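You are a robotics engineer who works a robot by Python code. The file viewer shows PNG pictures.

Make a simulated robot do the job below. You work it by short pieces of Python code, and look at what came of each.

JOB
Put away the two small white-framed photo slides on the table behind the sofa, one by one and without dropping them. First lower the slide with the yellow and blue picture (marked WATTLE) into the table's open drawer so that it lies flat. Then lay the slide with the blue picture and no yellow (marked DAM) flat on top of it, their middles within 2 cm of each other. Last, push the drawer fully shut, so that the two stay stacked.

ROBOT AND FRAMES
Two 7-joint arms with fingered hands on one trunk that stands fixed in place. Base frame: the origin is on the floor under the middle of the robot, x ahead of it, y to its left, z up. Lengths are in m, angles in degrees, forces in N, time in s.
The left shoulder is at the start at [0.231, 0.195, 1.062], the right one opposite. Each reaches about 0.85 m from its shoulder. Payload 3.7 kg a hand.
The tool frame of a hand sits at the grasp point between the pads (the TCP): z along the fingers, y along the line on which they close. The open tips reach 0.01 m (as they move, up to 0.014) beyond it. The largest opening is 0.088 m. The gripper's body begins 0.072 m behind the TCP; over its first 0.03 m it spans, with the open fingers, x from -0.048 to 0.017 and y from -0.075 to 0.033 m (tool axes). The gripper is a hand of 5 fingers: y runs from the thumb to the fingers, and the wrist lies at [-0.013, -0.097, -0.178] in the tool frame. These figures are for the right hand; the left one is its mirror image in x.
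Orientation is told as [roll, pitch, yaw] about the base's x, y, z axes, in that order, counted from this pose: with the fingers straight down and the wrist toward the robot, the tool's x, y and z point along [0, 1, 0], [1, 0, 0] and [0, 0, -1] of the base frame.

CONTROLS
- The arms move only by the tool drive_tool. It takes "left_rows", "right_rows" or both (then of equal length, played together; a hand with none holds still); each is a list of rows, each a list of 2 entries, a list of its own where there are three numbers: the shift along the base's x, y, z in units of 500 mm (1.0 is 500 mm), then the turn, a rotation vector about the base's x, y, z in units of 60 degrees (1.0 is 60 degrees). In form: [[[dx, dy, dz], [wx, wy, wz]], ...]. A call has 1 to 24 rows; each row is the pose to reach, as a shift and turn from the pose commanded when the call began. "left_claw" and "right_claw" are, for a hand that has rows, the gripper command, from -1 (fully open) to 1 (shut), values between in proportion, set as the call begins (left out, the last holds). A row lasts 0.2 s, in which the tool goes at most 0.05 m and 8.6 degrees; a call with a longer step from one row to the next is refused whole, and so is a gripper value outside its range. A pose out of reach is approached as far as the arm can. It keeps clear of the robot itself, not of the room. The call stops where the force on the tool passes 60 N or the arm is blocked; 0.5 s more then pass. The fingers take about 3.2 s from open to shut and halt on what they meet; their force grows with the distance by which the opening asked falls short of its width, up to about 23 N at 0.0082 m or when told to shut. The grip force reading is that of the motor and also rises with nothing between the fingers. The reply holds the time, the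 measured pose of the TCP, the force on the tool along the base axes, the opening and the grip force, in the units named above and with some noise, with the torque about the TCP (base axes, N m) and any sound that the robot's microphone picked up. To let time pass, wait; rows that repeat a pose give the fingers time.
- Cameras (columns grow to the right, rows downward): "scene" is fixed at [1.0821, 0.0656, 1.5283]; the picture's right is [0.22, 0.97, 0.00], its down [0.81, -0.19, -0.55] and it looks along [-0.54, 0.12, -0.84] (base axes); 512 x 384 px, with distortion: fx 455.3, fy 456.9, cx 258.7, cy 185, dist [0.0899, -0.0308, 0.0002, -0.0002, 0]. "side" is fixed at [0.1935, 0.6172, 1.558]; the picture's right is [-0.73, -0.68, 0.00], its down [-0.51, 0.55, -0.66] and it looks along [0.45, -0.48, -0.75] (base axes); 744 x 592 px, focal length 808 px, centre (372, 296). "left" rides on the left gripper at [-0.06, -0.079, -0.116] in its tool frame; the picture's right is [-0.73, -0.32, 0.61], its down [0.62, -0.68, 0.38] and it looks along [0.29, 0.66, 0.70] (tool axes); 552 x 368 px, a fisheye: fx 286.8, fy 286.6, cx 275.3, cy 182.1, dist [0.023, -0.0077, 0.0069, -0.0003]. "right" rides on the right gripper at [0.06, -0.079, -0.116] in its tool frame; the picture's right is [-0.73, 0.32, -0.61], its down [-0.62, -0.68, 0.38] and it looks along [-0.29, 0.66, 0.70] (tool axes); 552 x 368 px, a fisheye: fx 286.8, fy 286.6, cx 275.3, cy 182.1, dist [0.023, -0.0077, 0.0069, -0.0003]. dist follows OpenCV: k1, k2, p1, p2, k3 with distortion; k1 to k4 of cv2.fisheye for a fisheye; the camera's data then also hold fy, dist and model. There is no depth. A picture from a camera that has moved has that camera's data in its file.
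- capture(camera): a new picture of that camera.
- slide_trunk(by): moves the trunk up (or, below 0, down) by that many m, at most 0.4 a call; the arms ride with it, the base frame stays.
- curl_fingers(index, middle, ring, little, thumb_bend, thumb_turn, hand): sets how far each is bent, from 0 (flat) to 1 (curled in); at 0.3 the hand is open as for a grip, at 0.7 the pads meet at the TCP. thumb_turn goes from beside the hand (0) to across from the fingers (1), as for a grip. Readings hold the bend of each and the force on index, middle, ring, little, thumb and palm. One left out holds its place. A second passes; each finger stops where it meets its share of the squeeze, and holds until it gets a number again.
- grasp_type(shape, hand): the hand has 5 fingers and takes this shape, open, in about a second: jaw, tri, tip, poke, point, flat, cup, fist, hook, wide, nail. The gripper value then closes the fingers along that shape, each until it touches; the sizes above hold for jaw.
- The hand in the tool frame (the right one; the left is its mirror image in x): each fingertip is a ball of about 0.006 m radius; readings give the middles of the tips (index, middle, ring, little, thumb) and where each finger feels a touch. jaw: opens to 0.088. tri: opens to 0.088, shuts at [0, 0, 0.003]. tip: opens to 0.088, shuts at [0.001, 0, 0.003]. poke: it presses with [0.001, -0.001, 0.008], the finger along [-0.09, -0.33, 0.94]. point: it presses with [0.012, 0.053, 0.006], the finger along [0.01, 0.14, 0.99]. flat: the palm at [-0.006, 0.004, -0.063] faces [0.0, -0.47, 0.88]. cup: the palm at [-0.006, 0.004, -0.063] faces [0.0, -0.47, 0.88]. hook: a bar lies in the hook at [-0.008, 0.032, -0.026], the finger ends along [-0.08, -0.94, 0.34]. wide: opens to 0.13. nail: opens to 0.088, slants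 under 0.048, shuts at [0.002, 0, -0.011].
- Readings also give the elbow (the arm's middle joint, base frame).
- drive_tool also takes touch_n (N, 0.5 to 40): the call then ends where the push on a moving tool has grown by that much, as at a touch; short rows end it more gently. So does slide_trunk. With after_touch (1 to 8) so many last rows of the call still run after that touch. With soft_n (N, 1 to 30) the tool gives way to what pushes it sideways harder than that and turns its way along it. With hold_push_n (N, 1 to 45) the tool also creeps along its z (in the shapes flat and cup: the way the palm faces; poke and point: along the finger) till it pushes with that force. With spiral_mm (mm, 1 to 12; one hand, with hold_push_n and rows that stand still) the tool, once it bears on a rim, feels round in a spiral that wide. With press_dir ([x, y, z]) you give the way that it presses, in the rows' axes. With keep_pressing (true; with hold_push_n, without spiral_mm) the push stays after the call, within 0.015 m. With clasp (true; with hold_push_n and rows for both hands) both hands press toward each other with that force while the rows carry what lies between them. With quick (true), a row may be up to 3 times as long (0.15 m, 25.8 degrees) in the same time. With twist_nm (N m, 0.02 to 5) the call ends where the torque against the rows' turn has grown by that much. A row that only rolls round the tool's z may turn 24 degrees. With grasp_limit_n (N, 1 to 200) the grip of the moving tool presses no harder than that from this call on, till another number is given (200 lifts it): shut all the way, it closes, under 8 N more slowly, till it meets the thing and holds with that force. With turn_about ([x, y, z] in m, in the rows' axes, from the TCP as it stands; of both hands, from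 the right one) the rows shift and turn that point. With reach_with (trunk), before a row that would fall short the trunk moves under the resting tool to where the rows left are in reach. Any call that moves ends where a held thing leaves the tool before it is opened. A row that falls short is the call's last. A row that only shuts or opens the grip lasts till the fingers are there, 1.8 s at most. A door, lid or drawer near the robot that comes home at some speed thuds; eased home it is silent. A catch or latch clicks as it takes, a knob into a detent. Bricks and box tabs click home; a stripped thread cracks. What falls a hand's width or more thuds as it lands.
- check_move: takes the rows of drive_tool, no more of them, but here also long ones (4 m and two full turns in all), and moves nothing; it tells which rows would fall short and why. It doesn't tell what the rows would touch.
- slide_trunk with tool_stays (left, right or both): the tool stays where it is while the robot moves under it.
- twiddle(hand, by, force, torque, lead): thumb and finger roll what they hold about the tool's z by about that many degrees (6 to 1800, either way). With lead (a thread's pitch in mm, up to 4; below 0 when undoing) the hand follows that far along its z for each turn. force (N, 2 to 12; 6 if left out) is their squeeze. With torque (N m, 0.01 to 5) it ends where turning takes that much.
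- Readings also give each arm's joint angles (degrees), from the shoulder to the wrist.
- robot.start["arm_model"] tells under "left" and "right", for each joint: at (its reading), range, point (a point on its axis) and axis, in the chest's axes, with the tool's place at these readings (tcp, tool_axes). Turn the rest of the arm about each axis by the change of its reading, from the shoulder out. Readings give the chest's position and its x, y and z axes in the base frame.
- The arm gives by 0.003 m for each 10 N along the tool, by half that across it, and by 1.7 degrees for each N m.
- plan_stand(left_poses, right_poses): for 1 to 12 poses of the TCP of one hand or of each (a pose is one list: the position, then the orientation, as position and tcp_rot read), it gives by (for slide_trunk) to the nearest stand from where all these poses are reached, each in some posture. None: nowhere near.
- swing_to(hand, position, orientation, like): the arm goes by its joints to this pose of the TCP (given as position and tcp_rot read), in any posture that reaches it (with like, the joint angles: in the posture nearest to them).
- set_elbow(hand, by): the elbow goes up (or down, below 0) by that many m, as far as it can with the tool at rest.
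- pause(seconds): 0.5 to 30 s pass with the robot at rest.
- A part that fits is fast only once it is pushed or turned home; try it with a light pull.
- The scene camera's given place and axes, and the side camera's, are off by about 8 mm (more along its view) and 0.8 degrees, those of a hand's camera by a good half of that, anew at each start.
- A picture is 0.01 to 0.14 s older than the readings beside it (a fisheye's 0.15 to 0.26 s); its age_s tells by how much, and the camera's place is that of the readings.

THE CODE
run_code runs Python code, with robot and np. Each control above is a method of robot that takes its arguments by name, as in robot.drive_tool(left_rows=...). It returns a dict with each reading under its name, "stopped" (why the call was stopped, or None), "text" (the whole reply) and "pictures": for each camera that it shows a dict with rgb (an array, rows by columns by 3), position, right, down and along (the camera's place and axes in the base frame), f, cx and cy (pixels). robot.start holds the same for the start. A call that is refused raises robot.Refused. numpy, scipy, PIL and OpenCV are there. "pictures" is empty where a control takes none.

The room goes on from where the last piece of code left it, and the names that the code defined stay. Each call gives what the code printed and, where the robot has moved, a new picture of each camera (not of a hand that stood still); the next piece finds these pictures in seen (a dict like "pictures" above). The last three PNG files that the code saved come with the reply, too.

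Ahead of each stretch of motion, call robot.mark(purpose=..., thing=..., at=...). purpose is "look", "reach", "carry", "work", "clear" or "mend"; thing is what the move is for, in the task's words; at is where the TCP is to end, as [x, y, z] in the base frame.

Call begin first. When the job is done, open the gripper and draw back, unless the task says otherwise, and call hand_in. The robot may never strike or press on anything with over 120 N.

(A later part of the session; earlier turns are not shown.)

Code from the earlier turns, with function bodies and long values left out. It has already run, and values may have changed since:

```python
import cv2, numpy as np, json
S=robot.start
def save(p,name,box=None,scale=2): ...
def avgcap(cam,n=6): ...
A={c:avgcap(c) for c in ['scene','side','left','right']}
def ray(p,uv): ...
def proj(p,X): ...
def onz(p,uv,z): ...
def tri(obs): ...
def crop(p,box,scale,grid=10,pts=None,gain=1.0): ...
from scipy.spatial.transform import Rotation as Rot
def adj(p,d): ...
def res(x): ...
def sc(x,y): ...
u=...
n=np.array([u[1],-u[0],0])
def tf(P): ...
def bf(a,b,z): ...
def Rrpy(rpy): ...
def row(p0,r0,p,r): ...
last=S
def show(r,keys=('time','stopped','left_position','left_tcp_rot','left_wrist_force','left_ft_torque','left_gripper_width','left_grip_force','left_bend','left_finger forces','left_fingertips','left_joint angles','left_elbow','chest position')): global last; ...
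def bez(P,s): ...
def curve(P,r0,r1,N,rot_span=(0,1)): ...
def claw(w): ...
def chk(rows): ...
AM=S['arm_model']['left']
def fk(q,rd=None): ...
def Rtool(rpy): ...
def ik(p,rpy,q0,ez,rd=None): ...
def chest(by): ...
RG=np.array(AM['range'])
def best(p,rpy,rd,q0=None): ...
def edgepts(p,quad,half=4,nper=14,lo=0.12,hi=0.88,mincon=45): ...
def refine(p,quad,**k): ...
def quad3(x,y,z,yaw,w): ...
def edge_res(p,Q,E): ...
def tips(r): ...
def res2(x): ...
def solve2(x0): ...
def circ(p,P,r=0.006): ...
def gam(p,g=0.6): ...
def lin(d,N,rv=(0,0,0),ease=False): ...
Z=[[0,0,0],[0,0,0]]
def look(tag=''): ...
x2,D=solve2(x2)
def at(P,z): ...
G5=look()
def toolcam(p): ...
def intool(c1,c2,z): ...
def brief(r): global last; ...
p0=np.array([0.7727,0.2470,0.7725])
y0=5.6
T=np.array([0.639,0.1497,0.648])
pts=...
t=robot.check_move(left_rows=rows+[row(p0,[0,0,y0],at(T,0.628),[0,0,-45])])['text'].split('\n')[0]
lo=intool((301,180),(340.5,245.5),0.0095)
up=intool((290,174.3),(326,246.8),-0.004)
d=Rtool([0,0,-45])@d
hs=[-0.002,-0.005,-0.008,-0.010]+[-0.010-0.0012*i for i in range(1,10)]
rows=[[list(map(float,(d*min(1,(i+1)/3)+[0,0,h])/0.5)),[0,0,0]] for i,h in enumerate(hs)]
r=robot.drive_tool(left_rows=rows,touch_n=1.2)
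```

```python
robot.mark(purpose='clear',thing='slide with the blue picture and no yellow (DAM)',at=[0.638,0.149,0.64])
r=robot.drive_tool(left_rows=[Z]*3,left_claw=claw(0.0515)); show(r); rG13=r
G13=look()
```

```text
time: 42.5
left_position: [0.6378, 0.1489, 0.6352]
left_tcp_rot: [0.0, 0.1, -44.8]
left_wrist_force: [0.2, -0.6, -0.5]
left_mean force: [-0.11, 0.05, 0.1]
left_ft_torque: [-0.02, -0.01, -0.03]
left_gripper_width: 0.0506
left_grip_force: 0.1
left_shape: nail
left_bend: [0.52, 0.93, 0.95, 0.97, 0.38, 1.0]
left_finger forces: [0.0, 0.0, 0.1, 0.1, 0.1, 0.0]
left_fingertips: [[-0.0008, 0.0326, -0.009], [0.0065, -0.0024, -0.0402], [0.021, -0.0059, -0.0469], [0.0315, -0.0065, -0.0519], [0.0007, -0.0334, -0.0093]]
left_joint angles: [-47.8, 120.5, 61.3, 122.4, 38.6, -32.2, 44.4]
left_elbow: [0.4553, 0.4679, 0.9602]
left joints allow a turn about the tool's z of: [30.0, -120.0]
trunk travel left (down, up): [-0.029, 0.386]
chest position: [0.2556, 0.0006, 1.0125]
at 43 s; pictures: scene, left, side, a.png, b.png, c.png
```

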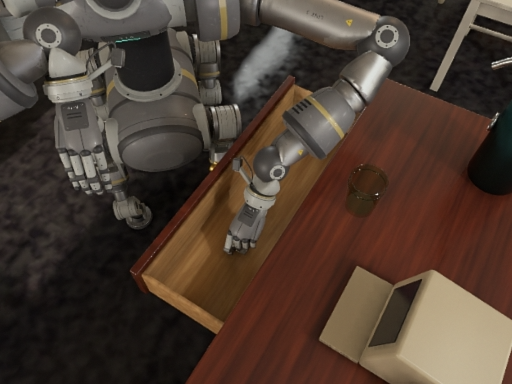

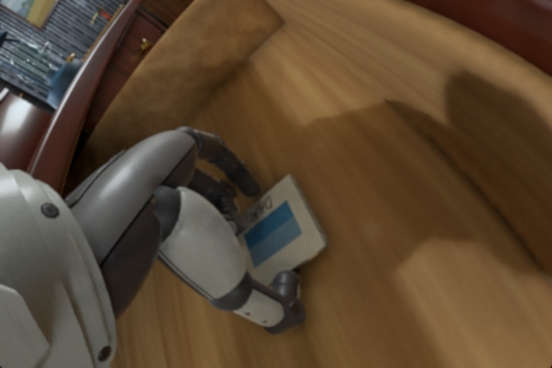

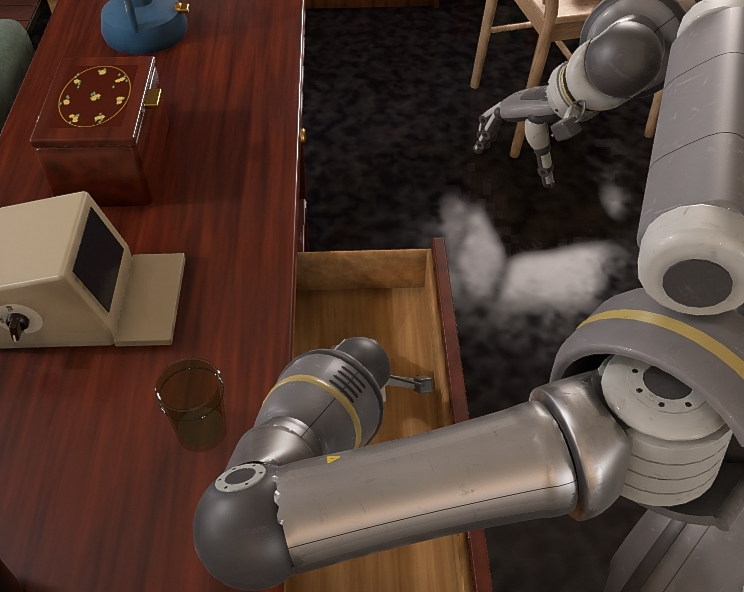

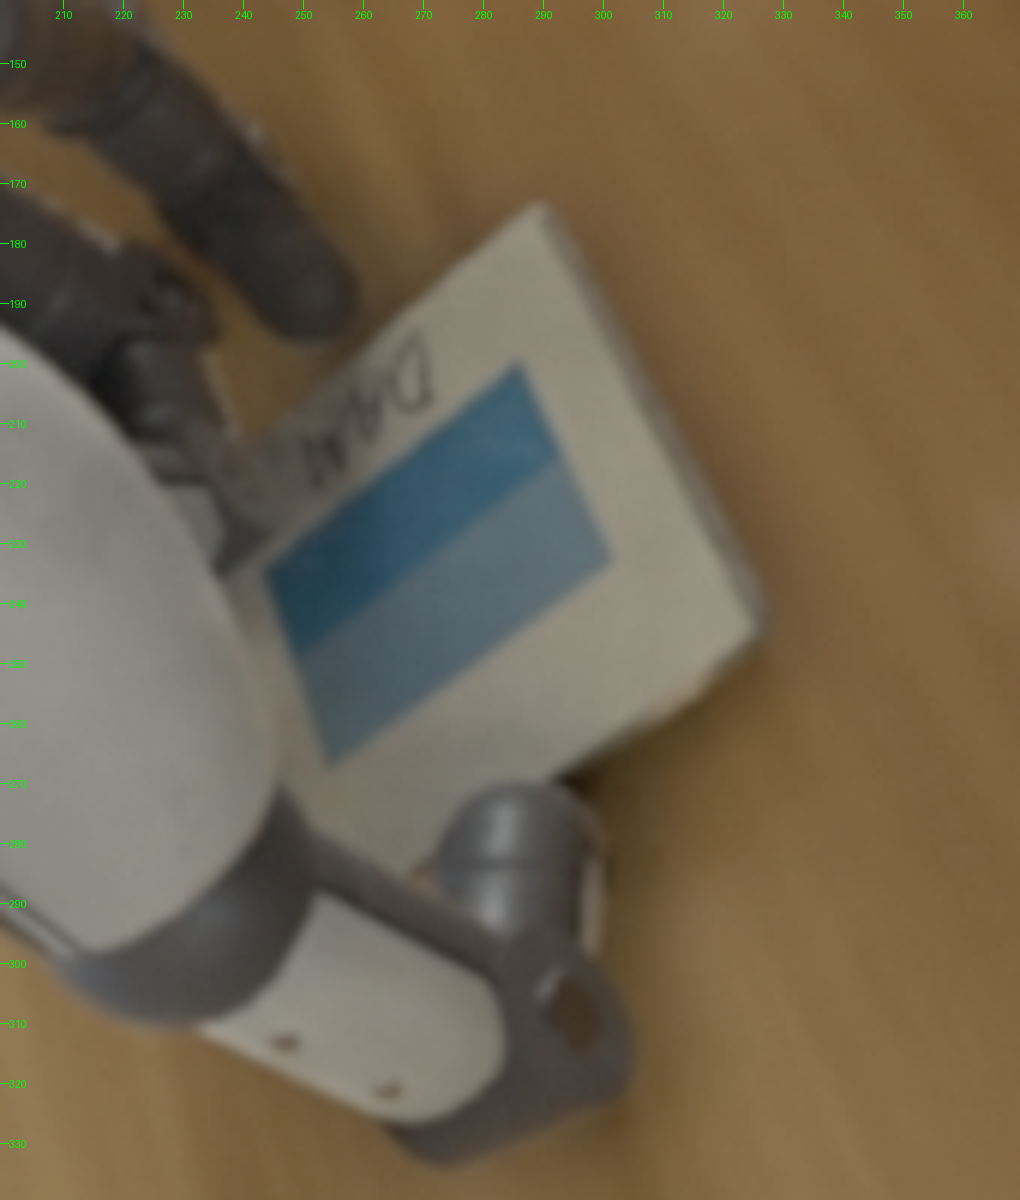

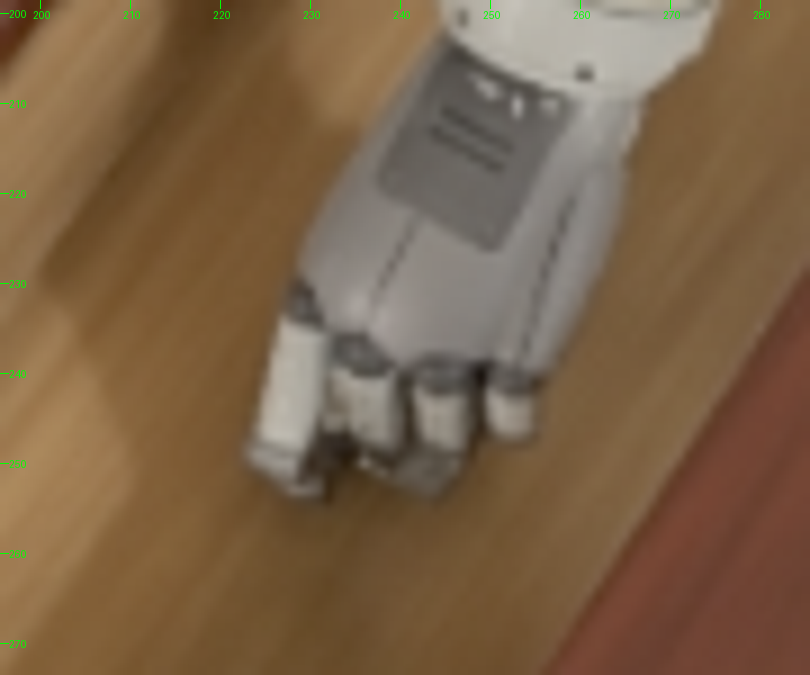

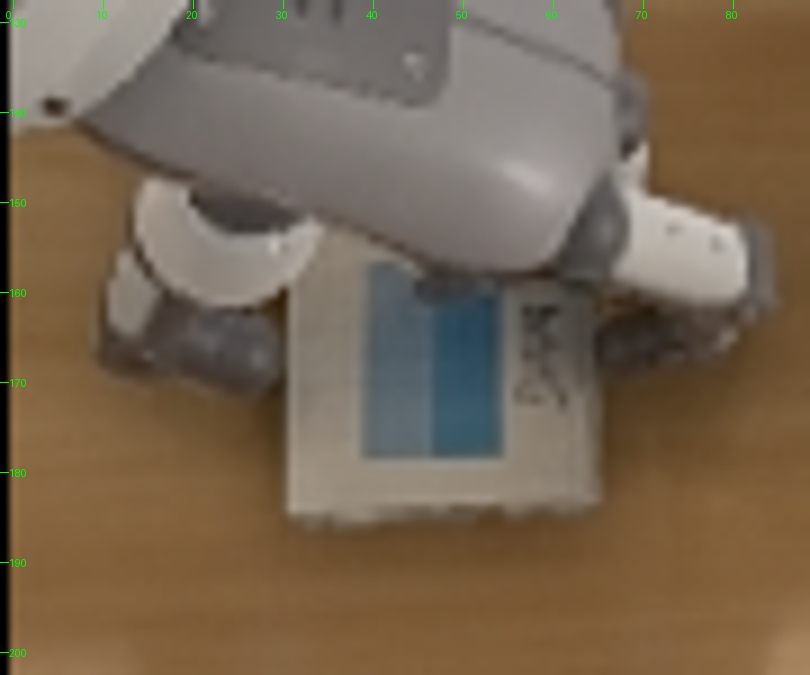

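```python
crop(gam(A['side']),(280,100,330,260),7).save('a.png'); crop(gam(A['right']),(150,95,320,160),7).save('b.png'); crop(gam(G5['left']),(90,0,250,110),7).save('c.png')
Xk,rr=tri([(adj(A['side'],D['side']),(303,135.5)),(adj(A['right'],D['right']),(282,132)),(adj(G5['left'],D['left']),(156,50))]);print('other knob',tf(Xk),rr)
pr=np.array(last['right_position']); rr0=last['right_tcp_rot']; print(pr,rr0,last['right_joint angles'])
def rplan(uu,yaw,th,ztip=0.68):
    rpy=[0,-th,yaw]; tipo=Rtool(rpy)@np.array([-0.009,0.05,0.003])
    Ts=bf(-0.2125-0.006-0.02,uu,ztip)-tipo; Te=bf(0.03,uu,ztip)-tipo
    rows,pts=curve([pr,0.5*(pr+Ts)-0.03*n+[0,0,0.01],Ts-0.02*n+[0,0,0.04],Ts],rr0,rpy,16)
    return rows,pts,Ts,Te,rpy
for uu,yaw,th in [(0.10,45,20),(0.10,45,30),(0.10,45,40),(0.10,60,30)]:
    rows,pts,Ts,Te,rpy=rplan(uu,yaw,th)
    rows2=rows+[row(pr,rr0,Ts+(Te-Ts)*f,rpy) for f in np.linspace(0,1,9)[1:]]
    print(uu,yaw,th,Ts,robot.check_move(right_rows=rows2)['text'].split('\n')[0])
```

```text
other knob [ 0.0087 -0.4502  0.6665] [array([-3.2,  0.4]), array([-0.4,  2.7]), array([-1.6, -1.3])]
[ 0.5946 -0.0661  0.9273] [0.0, 0.2, 0.1] [136.7, 34.6, -62.0, 139.8, -109.5, 115.2, -87.3]
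0.1 45 20 [0.4792 0.0381 0.6657] right hand would fall short: row 3, 4, 5, 6, 7, 8, 9, 10, 11, 12, 13, 14, 15, 16, 17, 18, 19, 20, 21, 22, 23, 24 (row 3: joint 4 at its end (1 is at the shoulder); short by 0.003 m and 0.0 degrees; the last pose is in reach with the trunk moved by 0.05 m; with reach_with the robot looks for a place from which the rows are in reach)
0.1 45 30 [0.4815 0.0404 0.6576] right hand would fall short: row 3, 4, 5, 6, 7, 8, 9, 10, 11, 12, 13, 14, 15, 16, 17, 18, 19, 20, 21, 22, 23, 24 (row 3: joint 4 at its end (1 is at the shoulder); short by 0.006 m and 1.0 degrees; another posture of the arm reaches the last pose; with reach_with the robot looks for a place from which the rows are in reach)
0.1 45 40 [0.4847 0.0436 0.6502] right hand would fall short: row 3, 4, 5, 6, 7, 8, 9, 10, 11, 12, 13, 14, 15, 16, 17, 18, 19, 20, 21, 22, 23, 24 (row 3: joint 4 at its end (1 is at the shoulder); short by 0.008 m and 1.0 degrees; another posture of the arm reaches the last pose; with reach_with the robot looks for a place from which the rows are in reach)
0.1 60 30 [0.4894 0.0314 0.6576] right hand would fall short: row 3, 4, 5, 6, 7, 8, 9, 10, 11, 12, 13, 14, 15, 16, 17, 18, 19, 20, 21, 22, 23, 24 (row 3: joint 4 at its end (1 is at the shoulder); short by 0.006 m and 1.0 degrees; another posture of the arm reaches the last pose; with reach_with the robot looks for a place from which the rows are in reach)
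at 43 s; pictures: scene, side, a.png, b.png, c.png
```

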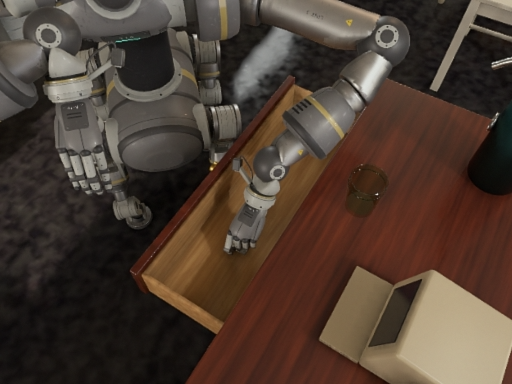

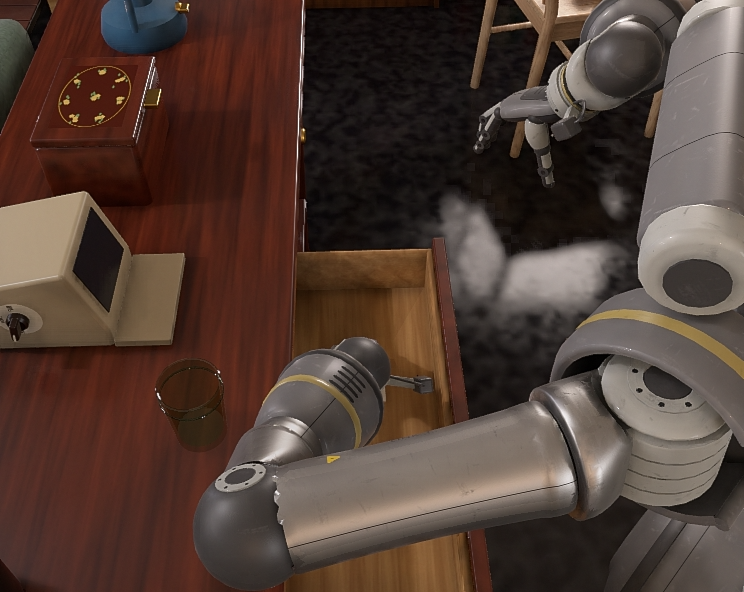

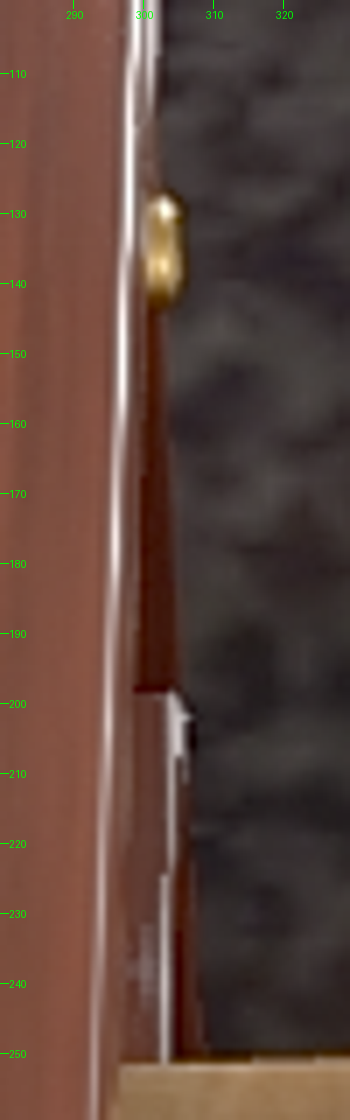

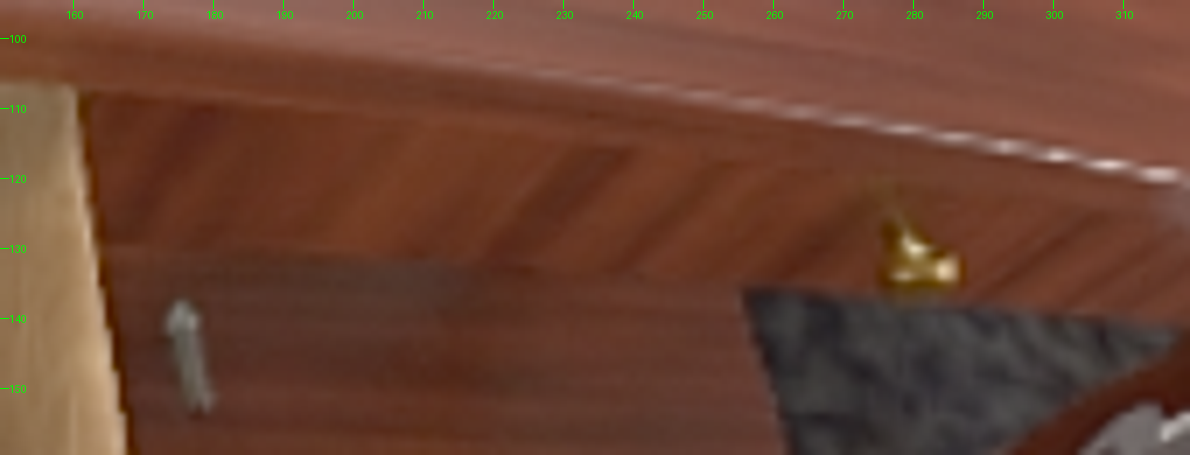

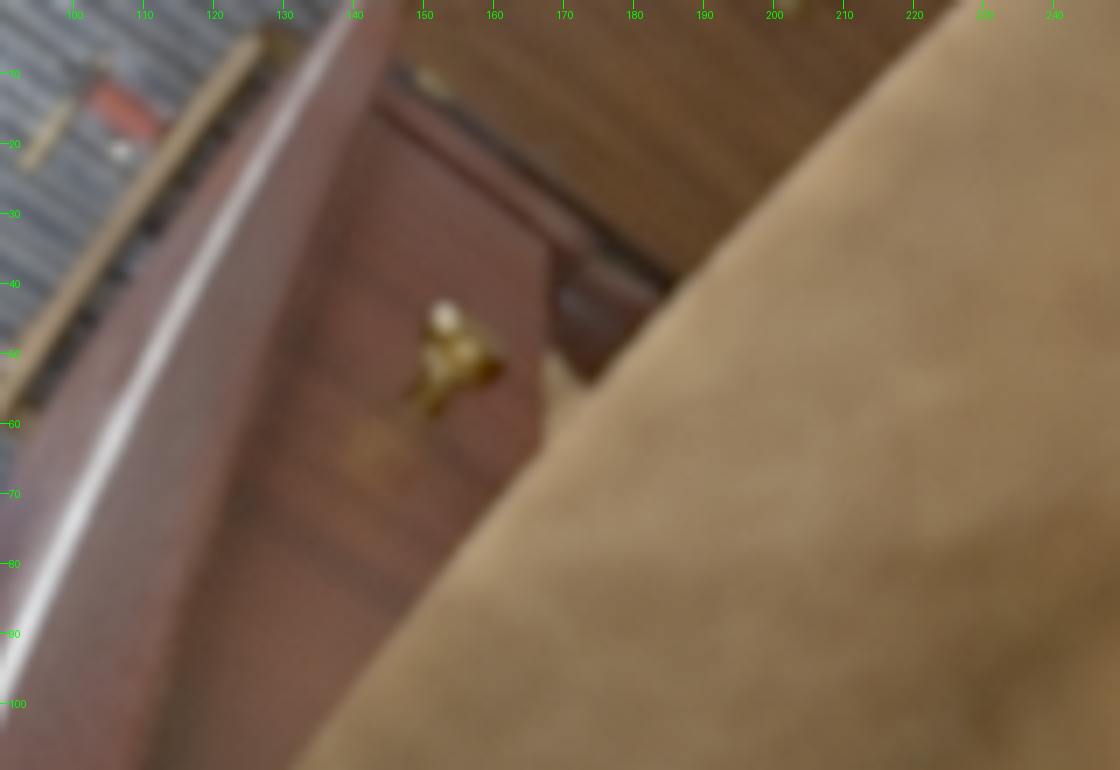

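```python
print(last['chest position'],last['chest axes'])
th1=np.arctan2(-last['chest axes'][0][2],last['chest axes'][0][0]); th0=np.arctan2(0.6184,0.7858); print(np.degrees([th0,th1]))
# rigid rotation about a hinge
def R2(t): return np.array([[np.cos(t),np.sin(t)],[-np.sin(t),np.cos(t)]])
a=np.array([0.2157,1.0753]);b=np.array([last['chest position'][0],last['chest position'][2]])
hg=np.linalg.solve(np.eye(2)-R2(th1-th0),b-R2(th1-th0)@a);print('hinge',hg)
def chestz(z):
    ts=np.radians(np.linspace(0,62,400)); P=np.array([hg+R2(t-th0)@(a-hg) for t in ts]); k=abs(P[:,1]-z).argmin(); th=ts[k]
    return {'chest position':[P[k,0],0.0005,P[k,1]],'chest axes':[[np.cos(th),0,-np.sin(th)],[0,1,0],[np.sin(th),0,np.cos(th)]]}
def best2(hand,p,rpy,rd,q0):
    global AM
    AM=S['arm_model'][hand]; out=[]; q=np.array(q0,float)
    for ez in np.arange(1.10,0.74,-0.03):
        q_,c_,o=ik(np.array(p),rpy,q,ez,rd)
        if c_<0.5: q=q_; out.append((round(min((q-RG[:,0]).min(),(RG[:,1]-q).min()),1),np.round(q),np.round(o[3],2),np.round(o[5],2)))
    AM=S['arm_model']['left']
    return max(out,key=lambda a:a[0]) if out else None
for cz in [1.0125,1.075]:
    rd=chestz(cz)
    for uu,yaw,th in [(0.10,45,25),(0.10,70,25),(0.10,45,40),(0.0,45,30)]:
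        rows,pts,Ts,Te,rpy=rplan(uu,yaw,th)
        print(cz,uu,yaw,th); 
        for P in (Ts,Te): print('    ',best2('right',P,rpy,rd,last['right_joint angles']))
```

```text
[0.2556, 0.0006, 1.0125] [[0.6554, 0.0, -0.7553], [0.0, 1.0, 0.0], [0.7553, 0.0, 0.6554]]
[38.2016 49.0507]
hinge [-0.095   0.8338]
1.0125 0.1 45 25
     (np.float64(-28.2), array([ 147.,  -19., -161.,  143., -192.,  100.,  -29.]), array([ 0.58, -0.08,  1.01]), array([ 0.37, -0.09,  0.78]))
     (np.float64(-14.7), array([ 139.,   -7., -130.,   96., -179.,   50.,  -60.]), array([ 0.6 , -0.13,  0.98]), array([0.56, 0.11, 0.78]))
1.0125 0.1 70 25
     (np.float64(1.2), array([  80.,   51.,  -79.,  137., -163.,   31., -156.]), array([ 0.39, -0.43,  0.8 ]), array([ 0.45, -0.13,  0.78]))
     (np.float64(16.8), array([ 115.,   12.,  -98.,   89., -147.,   19., -142.]), array([ 0.57, -0.23,  0.86]), array([0.64, 0.06, 0.78]))
1.0125 0.1 45 40
     (np.float64(-34.8), array([ 136.,  -26., -172.,  135., -199.,  120.,  -24.]), array([ 0.56, -0.04,  0.95]), array([ 0.36, -0.1 ,  0.72]))
     (np.float64(-24.7), array([ 147.,  -29., -156.,   93., -189.,   69.,  -19.]), array([ 0.56, -0.02,  1.01]), array([0.55, 0.09, 0.72]))
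1.0125 0.0 45 30
     (np.float64(-7.7), array([  41.,   43.,  -39.,  137., -172.,   34., -161.]), array([ 0.25, -0.41,  0.74]), array([ 0.44, -0.16,  0.76]))
     (np.float64(-7.8), array([  86.,   12.,  -64.,   93., -172.,   37., -147.]), array([ 0.48, -0.24,  0.74]), array([0.63, 0.03, 0.76]))
1.075 0.1 45 25
     (np.float64(-26.7), array([  34.,   33.,  -56.,  128., -191.,   39., -152.]), array([ 0.23, -0.36,  0.77]), array([ 0.37, -0.09,  0.78]))
     (np.float64(-14.5), array([  63.,   -4.,  -56.,   80., -179.,   37., -161.]), array([ 0.39, -0.15,  0.77]), array([0.56, 0.11, 0.78]))
1.075 0.1 70 25
     (np.float64(0.0), array([  72.,   48.,  -85.,  122., -164.,   19., -155.]), array([ 0.37, -0.42,  0.86]), array([ 0.45, -0.13,  0.78]))
     (np.float64(14.0), array([ 104.,    5., -107.,   71., -150.,    4., -136.]), array([ 0.53, -0.2 ,  0.92]), array([0.64, 0.06, 0.78]))
1.075 0.1 45 40
     (np.float64(-39.3), array([ 118.,  -21., -176.,  120., -203.,  110.,  -22.]), array([ 0.53, -0.07,  0.98]), array([ 0.36, -0.1 ,  0.72]))
     (np.float64(-28.2), array([ 123.,  -31., -168.,   75., -192.,   63.,  -12.]), array([ 0.51, -0.02,  1.01]), array([0.55, 0.09, 0.72]))
1.075 0.0 45 30
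     (np.float64(-10.6), array([  37.,   42.,  -46.,  121., -175.,   23., -157.]), array([ 0.25, -0.4 ,  0.8 ]), array([ 0.44, -0.16,  0.76]))
     (np.float64(-4.9), array([  74.,    7.,  -62.,   75., -169.,   23., -155.]), array([ 0.44, -0.21,  0.8 ]), array([0.63, 0.03, 0.76]))
at 43 s; pictures: none, as the robot has not moved
```

```python
HP=np.array([[0.005,0.049,0.002,.006],[-0.009,0.05,0.003,.006],[-0.023,0.05,0,.006],[-0.036,0.048,-0.016,.006],[0,-0.05,0.001,.006],
 [0.011,0.054,-0.026,.007],[-0.006,0.055,-0.028,.007],[-0.023,0.053,-0.03,.007],[-0.039,0.047,-0.04,.007],
 [0.013,0.028,-0.05,.009],[-0.005,0.03,-0.052,.009],[-0.023,0.027,-0.055,.009],[-0.04,0.022,-0.06,.009],
 [-0.013,-0.005,-0.08,.028],[-0.013,-0.045,-0.11,.04],[0.06,-0.079,-0.116,.022],[-0.013,-0.097,-0.178,.045]])
def geom(rpy,uu,ztip):
    W=HP[:,:3]@Rtool(rpy).T; nn=W@n+HP[:,3]; k=nn.argmax()
    Te=bf(0.031,uu,ztip)-W[k]-HP[k,3]*n
    Pw=np.array([tf(Te+w) for w in W])
    dn=np.clip(-Pw[:,0],0,None); dz=np.clip(np.maximum(0.73-Pw[:,2],Pw[:,2]-0.76),0,None)
    return Te,k,(np.hypot(dn,dz)-HP[:,3]).min()
def tiltpose(yaw,th):  # yaw, then tilt about the table's edge so that the fingers point at the front
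    return list((Rot.from_rotvec(-u*np.radians(th))*Rrpy([0,0,yaw])).as_euler('xyz',degrees=True))
import time
t0=time.time()
def rplan2(rpy,uu,ztip=0.672,N=16):
    Te,k,cl=geom(rpy,uu,ztip); Ts=Te-n*(0.2435+0.02)
    rows,pts=curve([pr,pr+[0.0,0.03,-0.10],Ts+[0,0,0.10]-0.0*n,Ts],rr0,rpy,N)
    return rows,pts,Ts,Te,k,cl
for uu in [0.05,0.11]:
  for yaw in [60,70,80,90]:
    for kind,rpy in [('pitch25',[0,-25,yaw]),('pitch35',[0,-35,yaw]),('edge25',tiltpose(yaw,25))]:
        rows,pts,Ts,Te,k,cl=rplan2(rpy,uu)
        rows2=rows+[row(pr,rr0,Ts+(Te+0.01*n-Ts)*f,rpy) for f in np.linspace(0,1,9)[1:]]
        print(uu,yaw,kind,k,round(cl,3),robot.check_move(right_rows=rows2)['text'].split('\n')[0][28:190])
print(time.time()-t0)
```

```text
0.05 60 pitch25 2 0.016  row 4, 5, 6, 7, 8, 9, 10, 11, 12, 13, 14, 15, 16, 17, 18, 19 (row 4: joint 4 at its end (1 is at the shoulder); short by 0.01 m and 2.0 degrees; another posture 
0.05 60 pitch35 2 0.02  row 4, 5, 6, 7, 8, 9, 10, 11, 12, 13, 14, 15, 16, 17, 18, 19, 20, 21, 22, 23, 24 (row 4: joint 4 at its end (1 is at the shoulder); short by 0.016 m and 4.0 degr
0.05 60 edge25 2 0.014  row 4, 5, 6, 7, 8, 9, 10, 11, 12, 13, 14, 15, 16, 17, 18, 19, 20, 21, 22, 23, 24 (row 4: joint 4 at its end (1 is at the shoulder); short by 0.01 m and 2.0 degre
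0.05 70 pitch25 2 0.012  row 4, 5, 6, 7, 8, 9, 10, 11, 12, 13, 14, 15, 16, 17, 18, 19 (row 4: joint 4 at its end (1 is at the shoulder); short by 0.01 m and 2.0 degrees; another posture 
0.05 70 pitch35 2 0.02  row 4, 5, 6, 7, 8, 9, 10, 11, 12, 13, 14, 15, 16, 17, 18, 19, 20 (row 4: joint 4 at its end (1 is at the shoulder); short by 0.016 m and 4.0 degrees; another pos
0.05 70 edge25 2 0.011  row 4, 5, 6, 7, 8, 9, 10, 11, 12, 13, 14, 15, 16, 17, 18, 19 (row 4: joint 4 at its end (1 is at the shoulder); short by 0.01 m and 2.0 degrees; another posture 
0.05 80 pitch25 3 0.021  row 4, 5, 6, 7, 8, 9, 10, 11, 12, 13, 14, 15, 16, 17, 18, 19 (row 4: joint 4 at its end (1 is at the shoulder); short by 0.011 m and 3.0 degrees; another posture
0.05 80 pitch35 2 0.019  row 4, 5, 6, 7, 8, 9, 10, 11, 12, 13, 14, 15, 16, 17, 18, 19, 20 (row 4: joint 4 at its end (1 is at the shoulder); short by 0.016 m and 4.0 degrees; another pos
0.05 80 edge25 2 0.006  row 4, 5, 6, 7, 8, 9, 10, 11, 12, 13, 14, 15, 16, 17, 18, 19 (row 4: joint 4 at its end (1 is at the shoulder); short by 0.01 m and 3.0 degrees; another posture 
0.05 90 pitch25 3 0.02  row 4, 5, 6, 7, 8, 9, 10, 11, 12, 13, 14, 15, 16, 17, 18 (row 4: joint 4 at its end (1 is at the shoulder); short by 0.01 m and 3.0 degrees; another posture of t
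0.05 90 pitch35 3 0.028  row 4, 5, 6, 7, 8, 9, 10, 11, 12, 13, 14, 15, 16, 17, 18, 19 (row 4: joint 4 at its end (1 is at the shoulder); short by 0.018 m and 5.0 degrees; another posture
0.05 90 edge25 3 0.017  row 4, 5, 6, 7, 8, 9, 10, 11, 12, 13, 14, 15, 16, 17, 18, 19 (row 4: joint 4 at its end (1 is at the shoulder); short by 0.011 m and 3.0 degrees; another posture
0.11 60 pitch25 2 0.016  row 4, 5, 6, 7, 8, 9, 10, 11, 12, 13, 14, 15, 16, 17, 18, 19, 20, 21, 22, 23, 24 (row 4: joint 4 at its end (1 is at the shoulder); short by 0.011 m and 2.0 degr
0.11 60 pitch35 2 0.02  row 4, 5, 6, 7, 8, 9, 10, 11, 12, 13, 14, 15, 16, 17, 18, 19, 20, 21, 22, 23, 24 (row 4: joint 4 at its end (1 is at the shoulder); short by 0.019 m and 4.0 degr
0.11 60 edge25 2 0.014  row 4, 5, 6, 7, 8, 9, 10, 11, 12, 13, 14, 15, 16, 17, 18, 19, 20, 21, 22, 23, 24 (row 4: joint 4 at its end (1 is at the shoulder); short by 0.011 m and 2.0 degr
0.11 70 pitch25 2 0.012  row 4, 5, 6, 7, 8, 9, 10, 11, 12, 13, 14, 15, 16, 17, 18, 19, 20 (row 4: joint 4 at its end (1 is at the shoulder); short by 0.013 m and 3.0 degrees; another pos
0.11 70 pitch35 2 0.02  row 4, 5, 6, 7, 8, 9, 10, 11, 12, 13, 14, 15, 16, 17, 18, 19, 20, 21 (row 4: joint 4 at its end (1 is at the shoulder); short by 0.019 m and 4.0 degrees; the las
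0.11 70 edge25 2 0.011  row 4, 5, 6, 7, 8, 9, 10, 11, 12, 13, 14, 15, 16, 17, 18, 19, 20, 21, 22, 23 (row 4: joint 4 at its end (1 is at the shoulder); short by 0.013 m and 3.0 degrees;
0.11 80 pitch25 3 0.021  row 4, 5, 6, 7, 8, 9, 10, 11, 12, 13, 14, 15, 16, 17, 18, 19, 20 (row 4: joint 4 at its end (1 is at the shoulder); short by 0.015 m and 4.0 degrees; the last po
0.11 80 pitch35 2 0.019  row 4, 5, 6, 7, 8, 9, 10, 11, 12, 13, 14, 15, 16, 17, 18, 19, 20, 21 (row 4: joint 4 at its end (1 is at the shoulder); short by 0.019 m and 5.0 degrees; another
0.11 80 edge25 2 0.006  row 4, 5, 6, 7, 8, 9, 10, 11, 12, 13, 14, 15, 16, 17, 18, 19, 20 (row 4: joint 4 at its end (1 is at the shoulder); short by 0.014 m and 4.0 degrees; another pos
0.11 90 pitch25 3 0.02  row 4, 5, 6, 7, 8, 9, 10, 11, 12, 13, 14, 15, 16, 17, 18, 19 (row 4: joint 4 at its end (1 is at the shoulder); short by 0.015 m and 4.0 degrees; another posture
0.11 90 pitch35 3 0.028  row 4, 5, 6, 7, 8, 9, 10, 11, 12, 13, 14, 15, 16, 17, 18, 19, 20 (row 4: joint 4 at its end (1 is at the shoulder); short by 0.021 m and 6.0 degrees; another pos
0.11 90 edge25 3 0.017  row 4, 5, 6, 7, 8, 9, 10, 11, 12, 13, 14, 15, 16, 17, 18, 19 (row 4: joint 4 at its end (1 is at the shoulder); short by 0.015 m and 4.0 degrees; another posture
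22.4001944065094
at 43 s; pictures: scene, side
```

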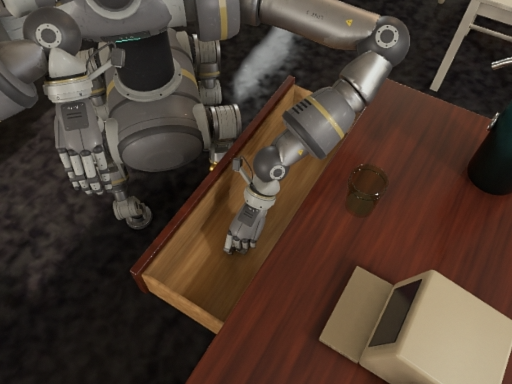

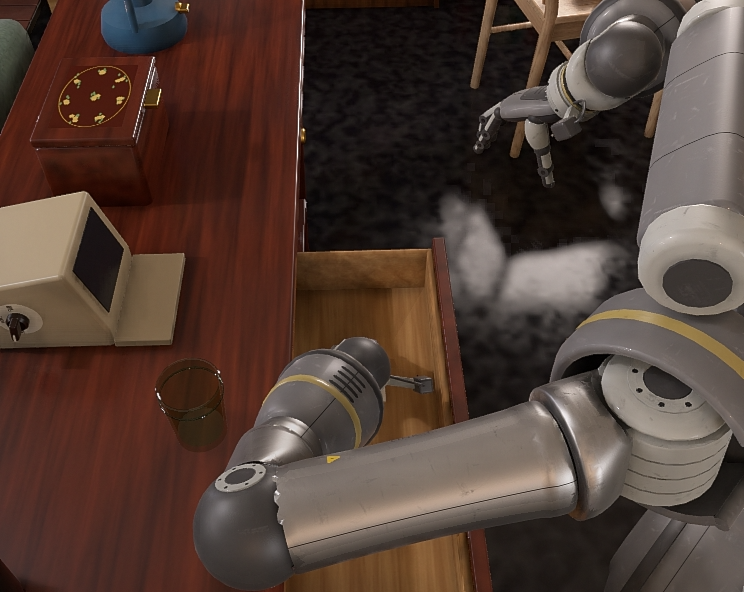

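```python
def rodr(a,t):
    K=np.array([[0,-a[2],a[1]],[a[2],0,-a[0]],[-a[1],a[0],0]]); return np.eye(3)+np.sin(t)*K+(1-np.cos(t))*K@K
MOD={h:(np.array(S['arm_model'][h]['point']),np.array([np.array(a)/np.linalg.norm(a) for a in S['arm_model'][h]['axis']]),np.array(S['arm_model'][h]['at']),np.array(S['arm_model'][h]['tcp']),np.array(S['arm_model'][h]['tool_axes']).T) for h in ['left','right']}
def fkJ(h,q,rd):
    P,Ax,at_,tcp,TA=MOD[h]; R=np.array(rd['chest axes']).T; t=np.array(rd['chest position'],float); ps=[];as_=[]
    for i in range(7):
        ps.append(R@P[i]+t); as_.append(R@Ax[i]); Ri=rodr(Ax[i],np.radians(q[i]-at_[i])); t=R@(P[i]-Ri@P[i])+t; R=R@Ri
    p=R@tcp+t; ps=np.array(ps);as_=np.array(as_)
    return p,R@TA,np.r_[np.cross(as_,p-ps).T,as_.T],ps
def follow(h,q0,poses,rd):
    q=np.array(q0,float); Qs=[];Es=[]
    for p,Rt in poses:
        for it in range(6):
            a,R,J,ps=fkJ(h,q,rd); e=np.r_[p-a,Rot.from_matrix(Rt@R.T).as_rotvec()]
            Ji=np.linalg.pinv(J); g=np.clip(25-(q-RG[:,0]),0,None)-np.clip(25-(RG[:,1]-q),0,None)
            q=q+np.degrees(Ji@e)+((np.eye(7)-Ji@J)@g*0.15 if it<4 else 0)
        Qs.append(q.copy());Es.append(ps)
    Qs=np.array(Qs); return Qs,np.minimum(Qs-RG[:,0],RG[:,1]-Qs),np.array(Es)
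def poses_of(p0,r0,rows): return [(np.array(p0)+0.5*np.array(w[0]),Rot.from_rotvec(np.radians(np.array(w[1])*60)).as_matrix()@Rtool(r0)) for w in rows]
qr=last['right_joint angles']; RES=[]
for cz in [1.075,1.11,1.14]:
    rd=chestz(cz); 
    qq=qr
    for z in np.linspace(1.0125,cz,6): qq=follow('right',qq,[(pr,Rtool(rr0))],chestz(z))[0][-1]
    for uu in [0.03,0.11]:
        for yaw in [45,55,65,75,85]:
            for th in [20,30]:
              for rl in [-15,0,15]:
                rpy=[rl,-th,yaw]
                rows,pts,Ts,Te,k,cl=rplan2(rpy,uu)
                rows2=rows+[row(pr,rr0,Ts+(Te+0.01*n-Ts)*f,rpy) for f in np.linspace(0,1,9)[1:]]
                Qs,M,Es=follow('right',qq,poses_of(pr,rr0,rows2),rd)
                RES.append((round(M[3:].min(),1),cz,uu,rpy,int(k),round(cl,3),np.round(M[3:].min(0))))
RES.sort(key=lambda a:-a[0])
for a_ in [a_ for a_ in RES if a_[5]>0.012][:25]: print(a_)
```

```text
(np.float64(4.4), 1.075, 0.03, [15, -20, 75], 3, np.float64(0.015), array([40., 16.,  7.,  4., 15., 33., 26.]))
(np.float64(4.3), 1.11, 0.11, [15, -20, 75], 3, np.float64(0.015), array([52.,  6.,  4., 10.,  5., 37., 22.]))
(np.float64(4.0), 1.075, 0.03, [15, -30, 85], 3, np.float64(0.019), array([34., 19.,  9.,  4., 14., 35., 27.]))
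(np.float64(3.8), 1.11, 0.03, [15, -20, 65], 3, np.float64(0.018), array([51., 12.,  7., 11.,  4., 37., 25.]))
(np.float64(3.7), 1.075, 0.03, [0, -20, 85], 3, np.float64(0.017), array([40., 17.,  7.,  4.,  6., 32., 16.]))
(np.float64(3.6), 1.075, 0.03, [15, -20, 65], 3, np.float64(0.018), array([40., 19., 10.,  4.,  4., 32., 24.]))
(np.float64(3.5), 1.075, 0.11, [15, -20, 85], 8, np.float64(0.02), array([41.,  7.,  4.,  3., 12., 34., 23.]))
(np.float64(3.3), 1.075, 0.03, [15, -30, 75], 3, np.float64(0.025), array([41., 17., 14.,  3.,  5., 34., 23.]))
(np.float64(2.6), 1.075, 0.11, [15, -20, 75], 3, np.float64(0.015), array([41., 12.,  8.,  3.,  4., 32., 22.]))
(np.float64(2.5), 1.075, 0.11, [15, -30, 85], 3, np.float64(0.019), array([42., 11., 11.,  3.,  6., 35., 21.]))
(np.float64(0.2), 1.11, 0.03, [0, -20, 85], 3, np.float64(0.017), array([51.,  6.,  0.,  8.,  6., 37., 17.]))
(np.float64(-1.1), 1.11, 0.11, [15, -20, 85], 8, np.float64(0.02), array([52.,  3., -1., 11., 11., 39., 25.]))
(np.float64(-3.2), 1.11, 0.11, [0, -20, 85], 3, np.float64(0.017), array([51.,  7.,  5.,  9., -3., 37., 14.]))
(np.float64(-3.6), 1.075, 0.03, [0, -30, 85], 3, np.float64(0.025), array([41., 19., 15.,  3., -4., 33., 14.]))
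(np.float64(-3.8), 1.075, 0.11, [0, -20, 85], 3, np.float64(0.017), array([40., 14., 11.,  2., -4., 32., 14.]))
(np.float64(-3.9), 1.11, 0.03, [0, -20, 75], 3, np.float64(0.018), array([51., 13.,  8., 10., -4., 36., 15.]))
(np.float64(-4.1), 1.11, 0.03, [15, -30, 65], 2, np.float64(0.018), array([52., 11., 14., 10., -4., 37., 23.]))
(np.float64(-4.4), 1.075, 0.03, [0, -20, 75], 3, np.float64(0.018), array([40., 21., 14.,  3., -4., 31., 15.]))
(np.float64(-4.6), 1.075, 0.03, [15, -30, 65], 2, np.float64(0.018), array([41., 25., 22.,  3., -5., 32., 21.]))
(np.float64(-4.6), 1.14, 0.11, [0, -20, 85], 3, np.float64(0.017), array([60.,  2., -5., 17., -2., 43., 15.]))
(np.float64(-4.9), 1.11, 0.11, [15, -30, 75], 3, np.float64(0.025), array([52.,  4., 10.,  9., -5., 38., 19.]))
(np.float64(-6.0), 1.075, 0.11, [15, -30, 75], 3, np.float64(0.025), array([41., 17., 18.,  2., -6., 33., 18.]))
(np.float64(-6.2), 1.11, 0.11, [15, -20, 65], 3, np.float64(0.018), array([52., 10.,  8.,  9., -6., 36., 22.]))
(np.float64(-7.6), 1.075, 0.11, [15, -20, 65], 3, np.float64(0.018), array([41., 17., 18.,  2., -8., 31., 22.]))
(np.float64(-9.0), 1.14, 0.11, [15, -20, 65], 3, np.float64(0.018), array([61., -2., -9., -1., -4., 42., 23.]))
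at 43 s; pictures: none, as the robot has not moved
```

```python
HJ=HP.copy()
HF=np.r_[[[0.014,0.083,-0.019,.006],[-0.005,0.089,-0.017,.006],[-0.024,0.084,-0.021,.006],[-0.044,0.068,-0.031,.006],[0.035,0.02,-0.05,.006]],HJ[9:]]
def geom2(hand,shape,rpy,uu,ztip):
    Hh=(HJ if shape=='jaw' else HF).copy()
    if hand=='left': Hh[:,0]*=-1
    W=Hh[:,:3]@Rtool(rpy).T; nn=W@n+Hh[:,3]; k=nn.argmax()
    Te=bf(0.031,uu,ztip)-W[k]-Hh[k,3]*n
    Pw=np.array([tf(Te+w) for w in W])
    dn=np.clip(-Pw[:,0],0,None); dz=np.clip(np.maximum(0.73-Pw[:,2],Pw[:,2]-0.76),0,None)
    return Te,int(k),float((np.hypot(dn,dz)-Hh[:,3]).min())
pL=np.array(last['left_position']); rL=[0,0,-44.8]; ql=last['left_joint angles']
RES=[]; t0=time.time()
for hand in ['left','right']:
  for cz in [1.0125,1.075,1.14]:
    rd=chestz(cz)
    if hand=='left':
        qq=ql; r_0=rL
        for z in np.linspace(1.0125,cz,6): qq=follow('left',qq,[(pL+[0,0,z-1.0125],Rtool(rL))],chestz(z))[0][-1]
        p_0=pL+[0,0,cz-1.0125]
    else:
        qq=qr; p_0=pr; r_0=rr0
        for z in np.linspace(1.0125,cz,6): qq=follow('right',qq,[(pr,Rtool(rr0))],chestz(z))[0][-1]
    for shape,ths in [('jaw',[25]),('flat',[-10,5,20])]:
      for uu in ([0.02,0.11,0.26] if hand=='left' else [0.03,0.11]):
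        for yaw in ([-15,0,15,30,45] if hand=='left' else [30,45,60,75,90]):
            for th in ths:
                rpy=[0,-th,yaw]; Te,k,cl=geom2(hand,shape,rpy,uu,0.672); Ts=Te-n*0.2635
                if hand=='left': rows,pts=curve([p_0,at(p_0,0.80),at(Ts,0.84),Ts],r_0,rpy,12,rot_span=(0.2,1))
                else: rows,pts=curve([pr,pr+[0.0,0.03,-0.10],Ts+[0,0,0.10],Ts],rr0,rpy,12)
                rows2=rows+[row(p_0,r_0,Ts+(Te+0.01*n-Ts)*f,rpy) for f in np.linspace(0,1,6)[1:]]
                Qs,M,Es=follow(hand,qq,poses_of(p_0,r_0,rows2),rd)
                RES.append((float(round(M[2:].min(),1)),hand,cz,shape,uu,rpy,k,round(cl,3),np.round(M[2:].min(0)),np.round(Es[11][5],2)))
RES.sort(key=lambda a:-a[0]);print(time.time()-t0)
for h in ['left','right']:
    for a_ in [a_ for a_ in RES if a_[7]>0.01 and a_[1]==h][:14]: print(a_)
```

```text
10.800876140594482
(-10.6, 'left', 1.075, 'flat', 0.11, [0, -5, -15], 3, 0.015, array([-11.,  -7.,  89.,  -7., 118.,  22.,  53.]), array([0.33, 0.09, 0.8 ]))
(-12.2, 'left', 1.0125, 'jaw', 0.02, [0, -25, -15], 3, 0.011, array([ -4., -12.,  78.,  -8., 118.,  11.,  53.]), array([0.38, 0.04, 0.76]))
(-12.5, 'left', 1.075, 'flat', 0.11, [0, 10, 0], 3, 0.013, array([ -4., -12.,  86.,  -4., 119.,  22.,  43.]), array([0.38, 0.04, 0.85]))
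(-14.1, 'left', 1.0125, 'flat', 0.02, [0, -20, -15], 3, 0.03, array([ -5., -14.,  79.,  -8., 118.,  11.,  56.]), array([0.37, 0.03, 0.75]))
(-14.4, 'left', 1.075, 'jaw', 0.02, [0, -25, -15], 3, 0.011, array([-13., -14.,  84.,   5., 118.,  21.,  37.]), array([0.38, 0.04, 0.76]))
(-14.8, 'left', 1.0125, 'flat', 0.02, [0, -5, -15], 3, 0.015, array([  4., -15.,  77.,  -7., 116.,  16.,  59.]), array([0.4 , 0.02, 0.8 ]))
(-15.0, 'left', 1.075, 'flat', 0.02, [0, -5, -15], 3, 0.015, array([ -7., -15.,  85.,   4., 118.,  29.,  57.]), array([0.4 , 0.02, 0.8 ]))
(-15.2, 'left', 1.075, 'flat', 0.11, [0, -5, 0], 3, 0.026, array([-12., -15.,  87.,  -5., 119.,  11.,  42.]), array([0.34, 0.04, 0.8 ]))
(-15.7, 'left', 1.0125, 'flat', 0.11, [0, 10, 0], 3, 0.013, array([  9., -16.,  77., -13., 116.,  10.,  38.]), array([0.38, 0.04, 0.85]))
(-16.0, 'left', 1.075, 'flat', 0.02, [0, -20, -15], 3, 0.03, array([-14., -16.,  85.,   4., 118.,  22.,  40.]), array([0.37, 0.03, 0.75]))
(-16.0, 'left', 1.14, 'flat', 0.11, [0, 10, 0], 3, 0.013, array([-16., -15.,  92.,  12., 117.,  40.,  45.]), array([0.38, 0.04, 0.85]))
(-16.9, 'left', 1.0125, 'jaw', 0.11, [0, -25, 0], 3, 0.02, array([-14., -13.,  80., -17., 118., -11.,  49.]), array([0.31, 0.05, 0.76]))
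(-16.9, 'left', 1.0125, 'flat', 0.11, [0, -20, 0], 3, 0.04, array([-14., -16.,  80., -17., 118., -11.,  49.]), array([0.31, 0.04, 0.75]))
(-17.7, 'left', 1.075, 'jaw', 0.11, [0, -25, -15], 3, 0.011, array([-18.,  -6.,  89.,  -6., 118.,  15.,  29.]), array([0.31, 0.1 , 0.76]))
(8.4, 'right', 1.14, 'flat', 0.03, [0, 10, 30], 1, 0.018, array([58., 10., 30., 20.,  8., 35., 31.]), array([ 0.44, -0.07,  0.86]))
(7.5, 'right', 1.14, 'flat', 0.11, [0, 10, 45], 1, 0.021, array([59.,  9., 28., 18.,  8., 36., 21.]), array([ 0.41, -0.04,  0.86]))
(5.6, 'right', 1.075, 'flat', 0.03, [0, 10, 60], 2, 0.016, array([38., 24., 31.,  6., 20., 28.,  7.]), array([ 0.48, -0.11,  0.86]))
(5.0, 'right', 1.14, 'flat', 0.11, [0, 10, 30], 1, 0.018, array([59.,  5., 26., 18.,  5., 34., 45.]), array([ 0.38, -0.01,  0.86]))
(4.8, 'right', 1.075, 'flat', 0.03, [0, 10, 45], 1, 0.021, array([38., 24., 32.,  5., 13., 26., 31.]), array([ 0.46, -0.1 ,  0.86]))
(4.2, 'right', 1.075, 'flat', 0.03, [0, 10, 30], 1, 0.018, array([38., 21., 30.,  4.,  9., 25., 53.]), array([ 0.44, -0.07,  0.86]))
(3.7, 'right', 1.075, 'flat', 0.03, [0, -20, 90], 3, 0.04, array([41., 16.,  5.,  4.,  8., 33., 16.]), array([ 0.54, -0.19,  0.75]))
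(3.5, 'right', 1.075, 'jaw', 0.03, [0, -25, 90], 3, 0.02, array([41., 15.,  8.,  4.,  6., 33., 17.]), array([ 0.55, -0.18,  0.76]))
(3.0, 'right', 1.075, 'flat', 0.11, [0, 10, 60], 2, 0.016, array([39., 18., 29.,  3., 12., 27., 21.]), array([ 0.43, -0.05,  0.86]))
(2.7, 'right', 1.075, 'flat', 0.11, [0, 10, 30], 1, 0.018, array([38., 12., 25.,  3.,  8., 24., 63.]), array([ 0.38, -0.01,  0.86]))
(2.3, 'right', 1.075, 'flat', 0.11, [0, 10, 45], 1, 0.021, array([39., 17., 27.,  2.,  8., 26., 43.]), array([ 0.41, -0.04,  0.86]))
(1.8, 'right', 1.14, 'flat', 0.03, [0, 10, 45], 1, 0.021, array([58., 12., 31., 20., 14., 37.,  2.]), array([ 0.46, -0.1 ,  0.86]))
(0.7, 'right', 1.075, 'flat', 0.03, [0, -5, 60], 1, 0.031, array([39., 31., 35.,  4.,  1., 28., 16.]), array([ 0.48, -0.16,  0.82]))
(-2.3, 'right', 1.075, 'flat', 0.11, [0, -20, 90], 3, 0.04, array([41., 14.,  8.,  2., -2., 32., 13.]), array([ 0.48, -0.13,  0.75]))
at 43 s; pictures: none, as the robot has not moved
```

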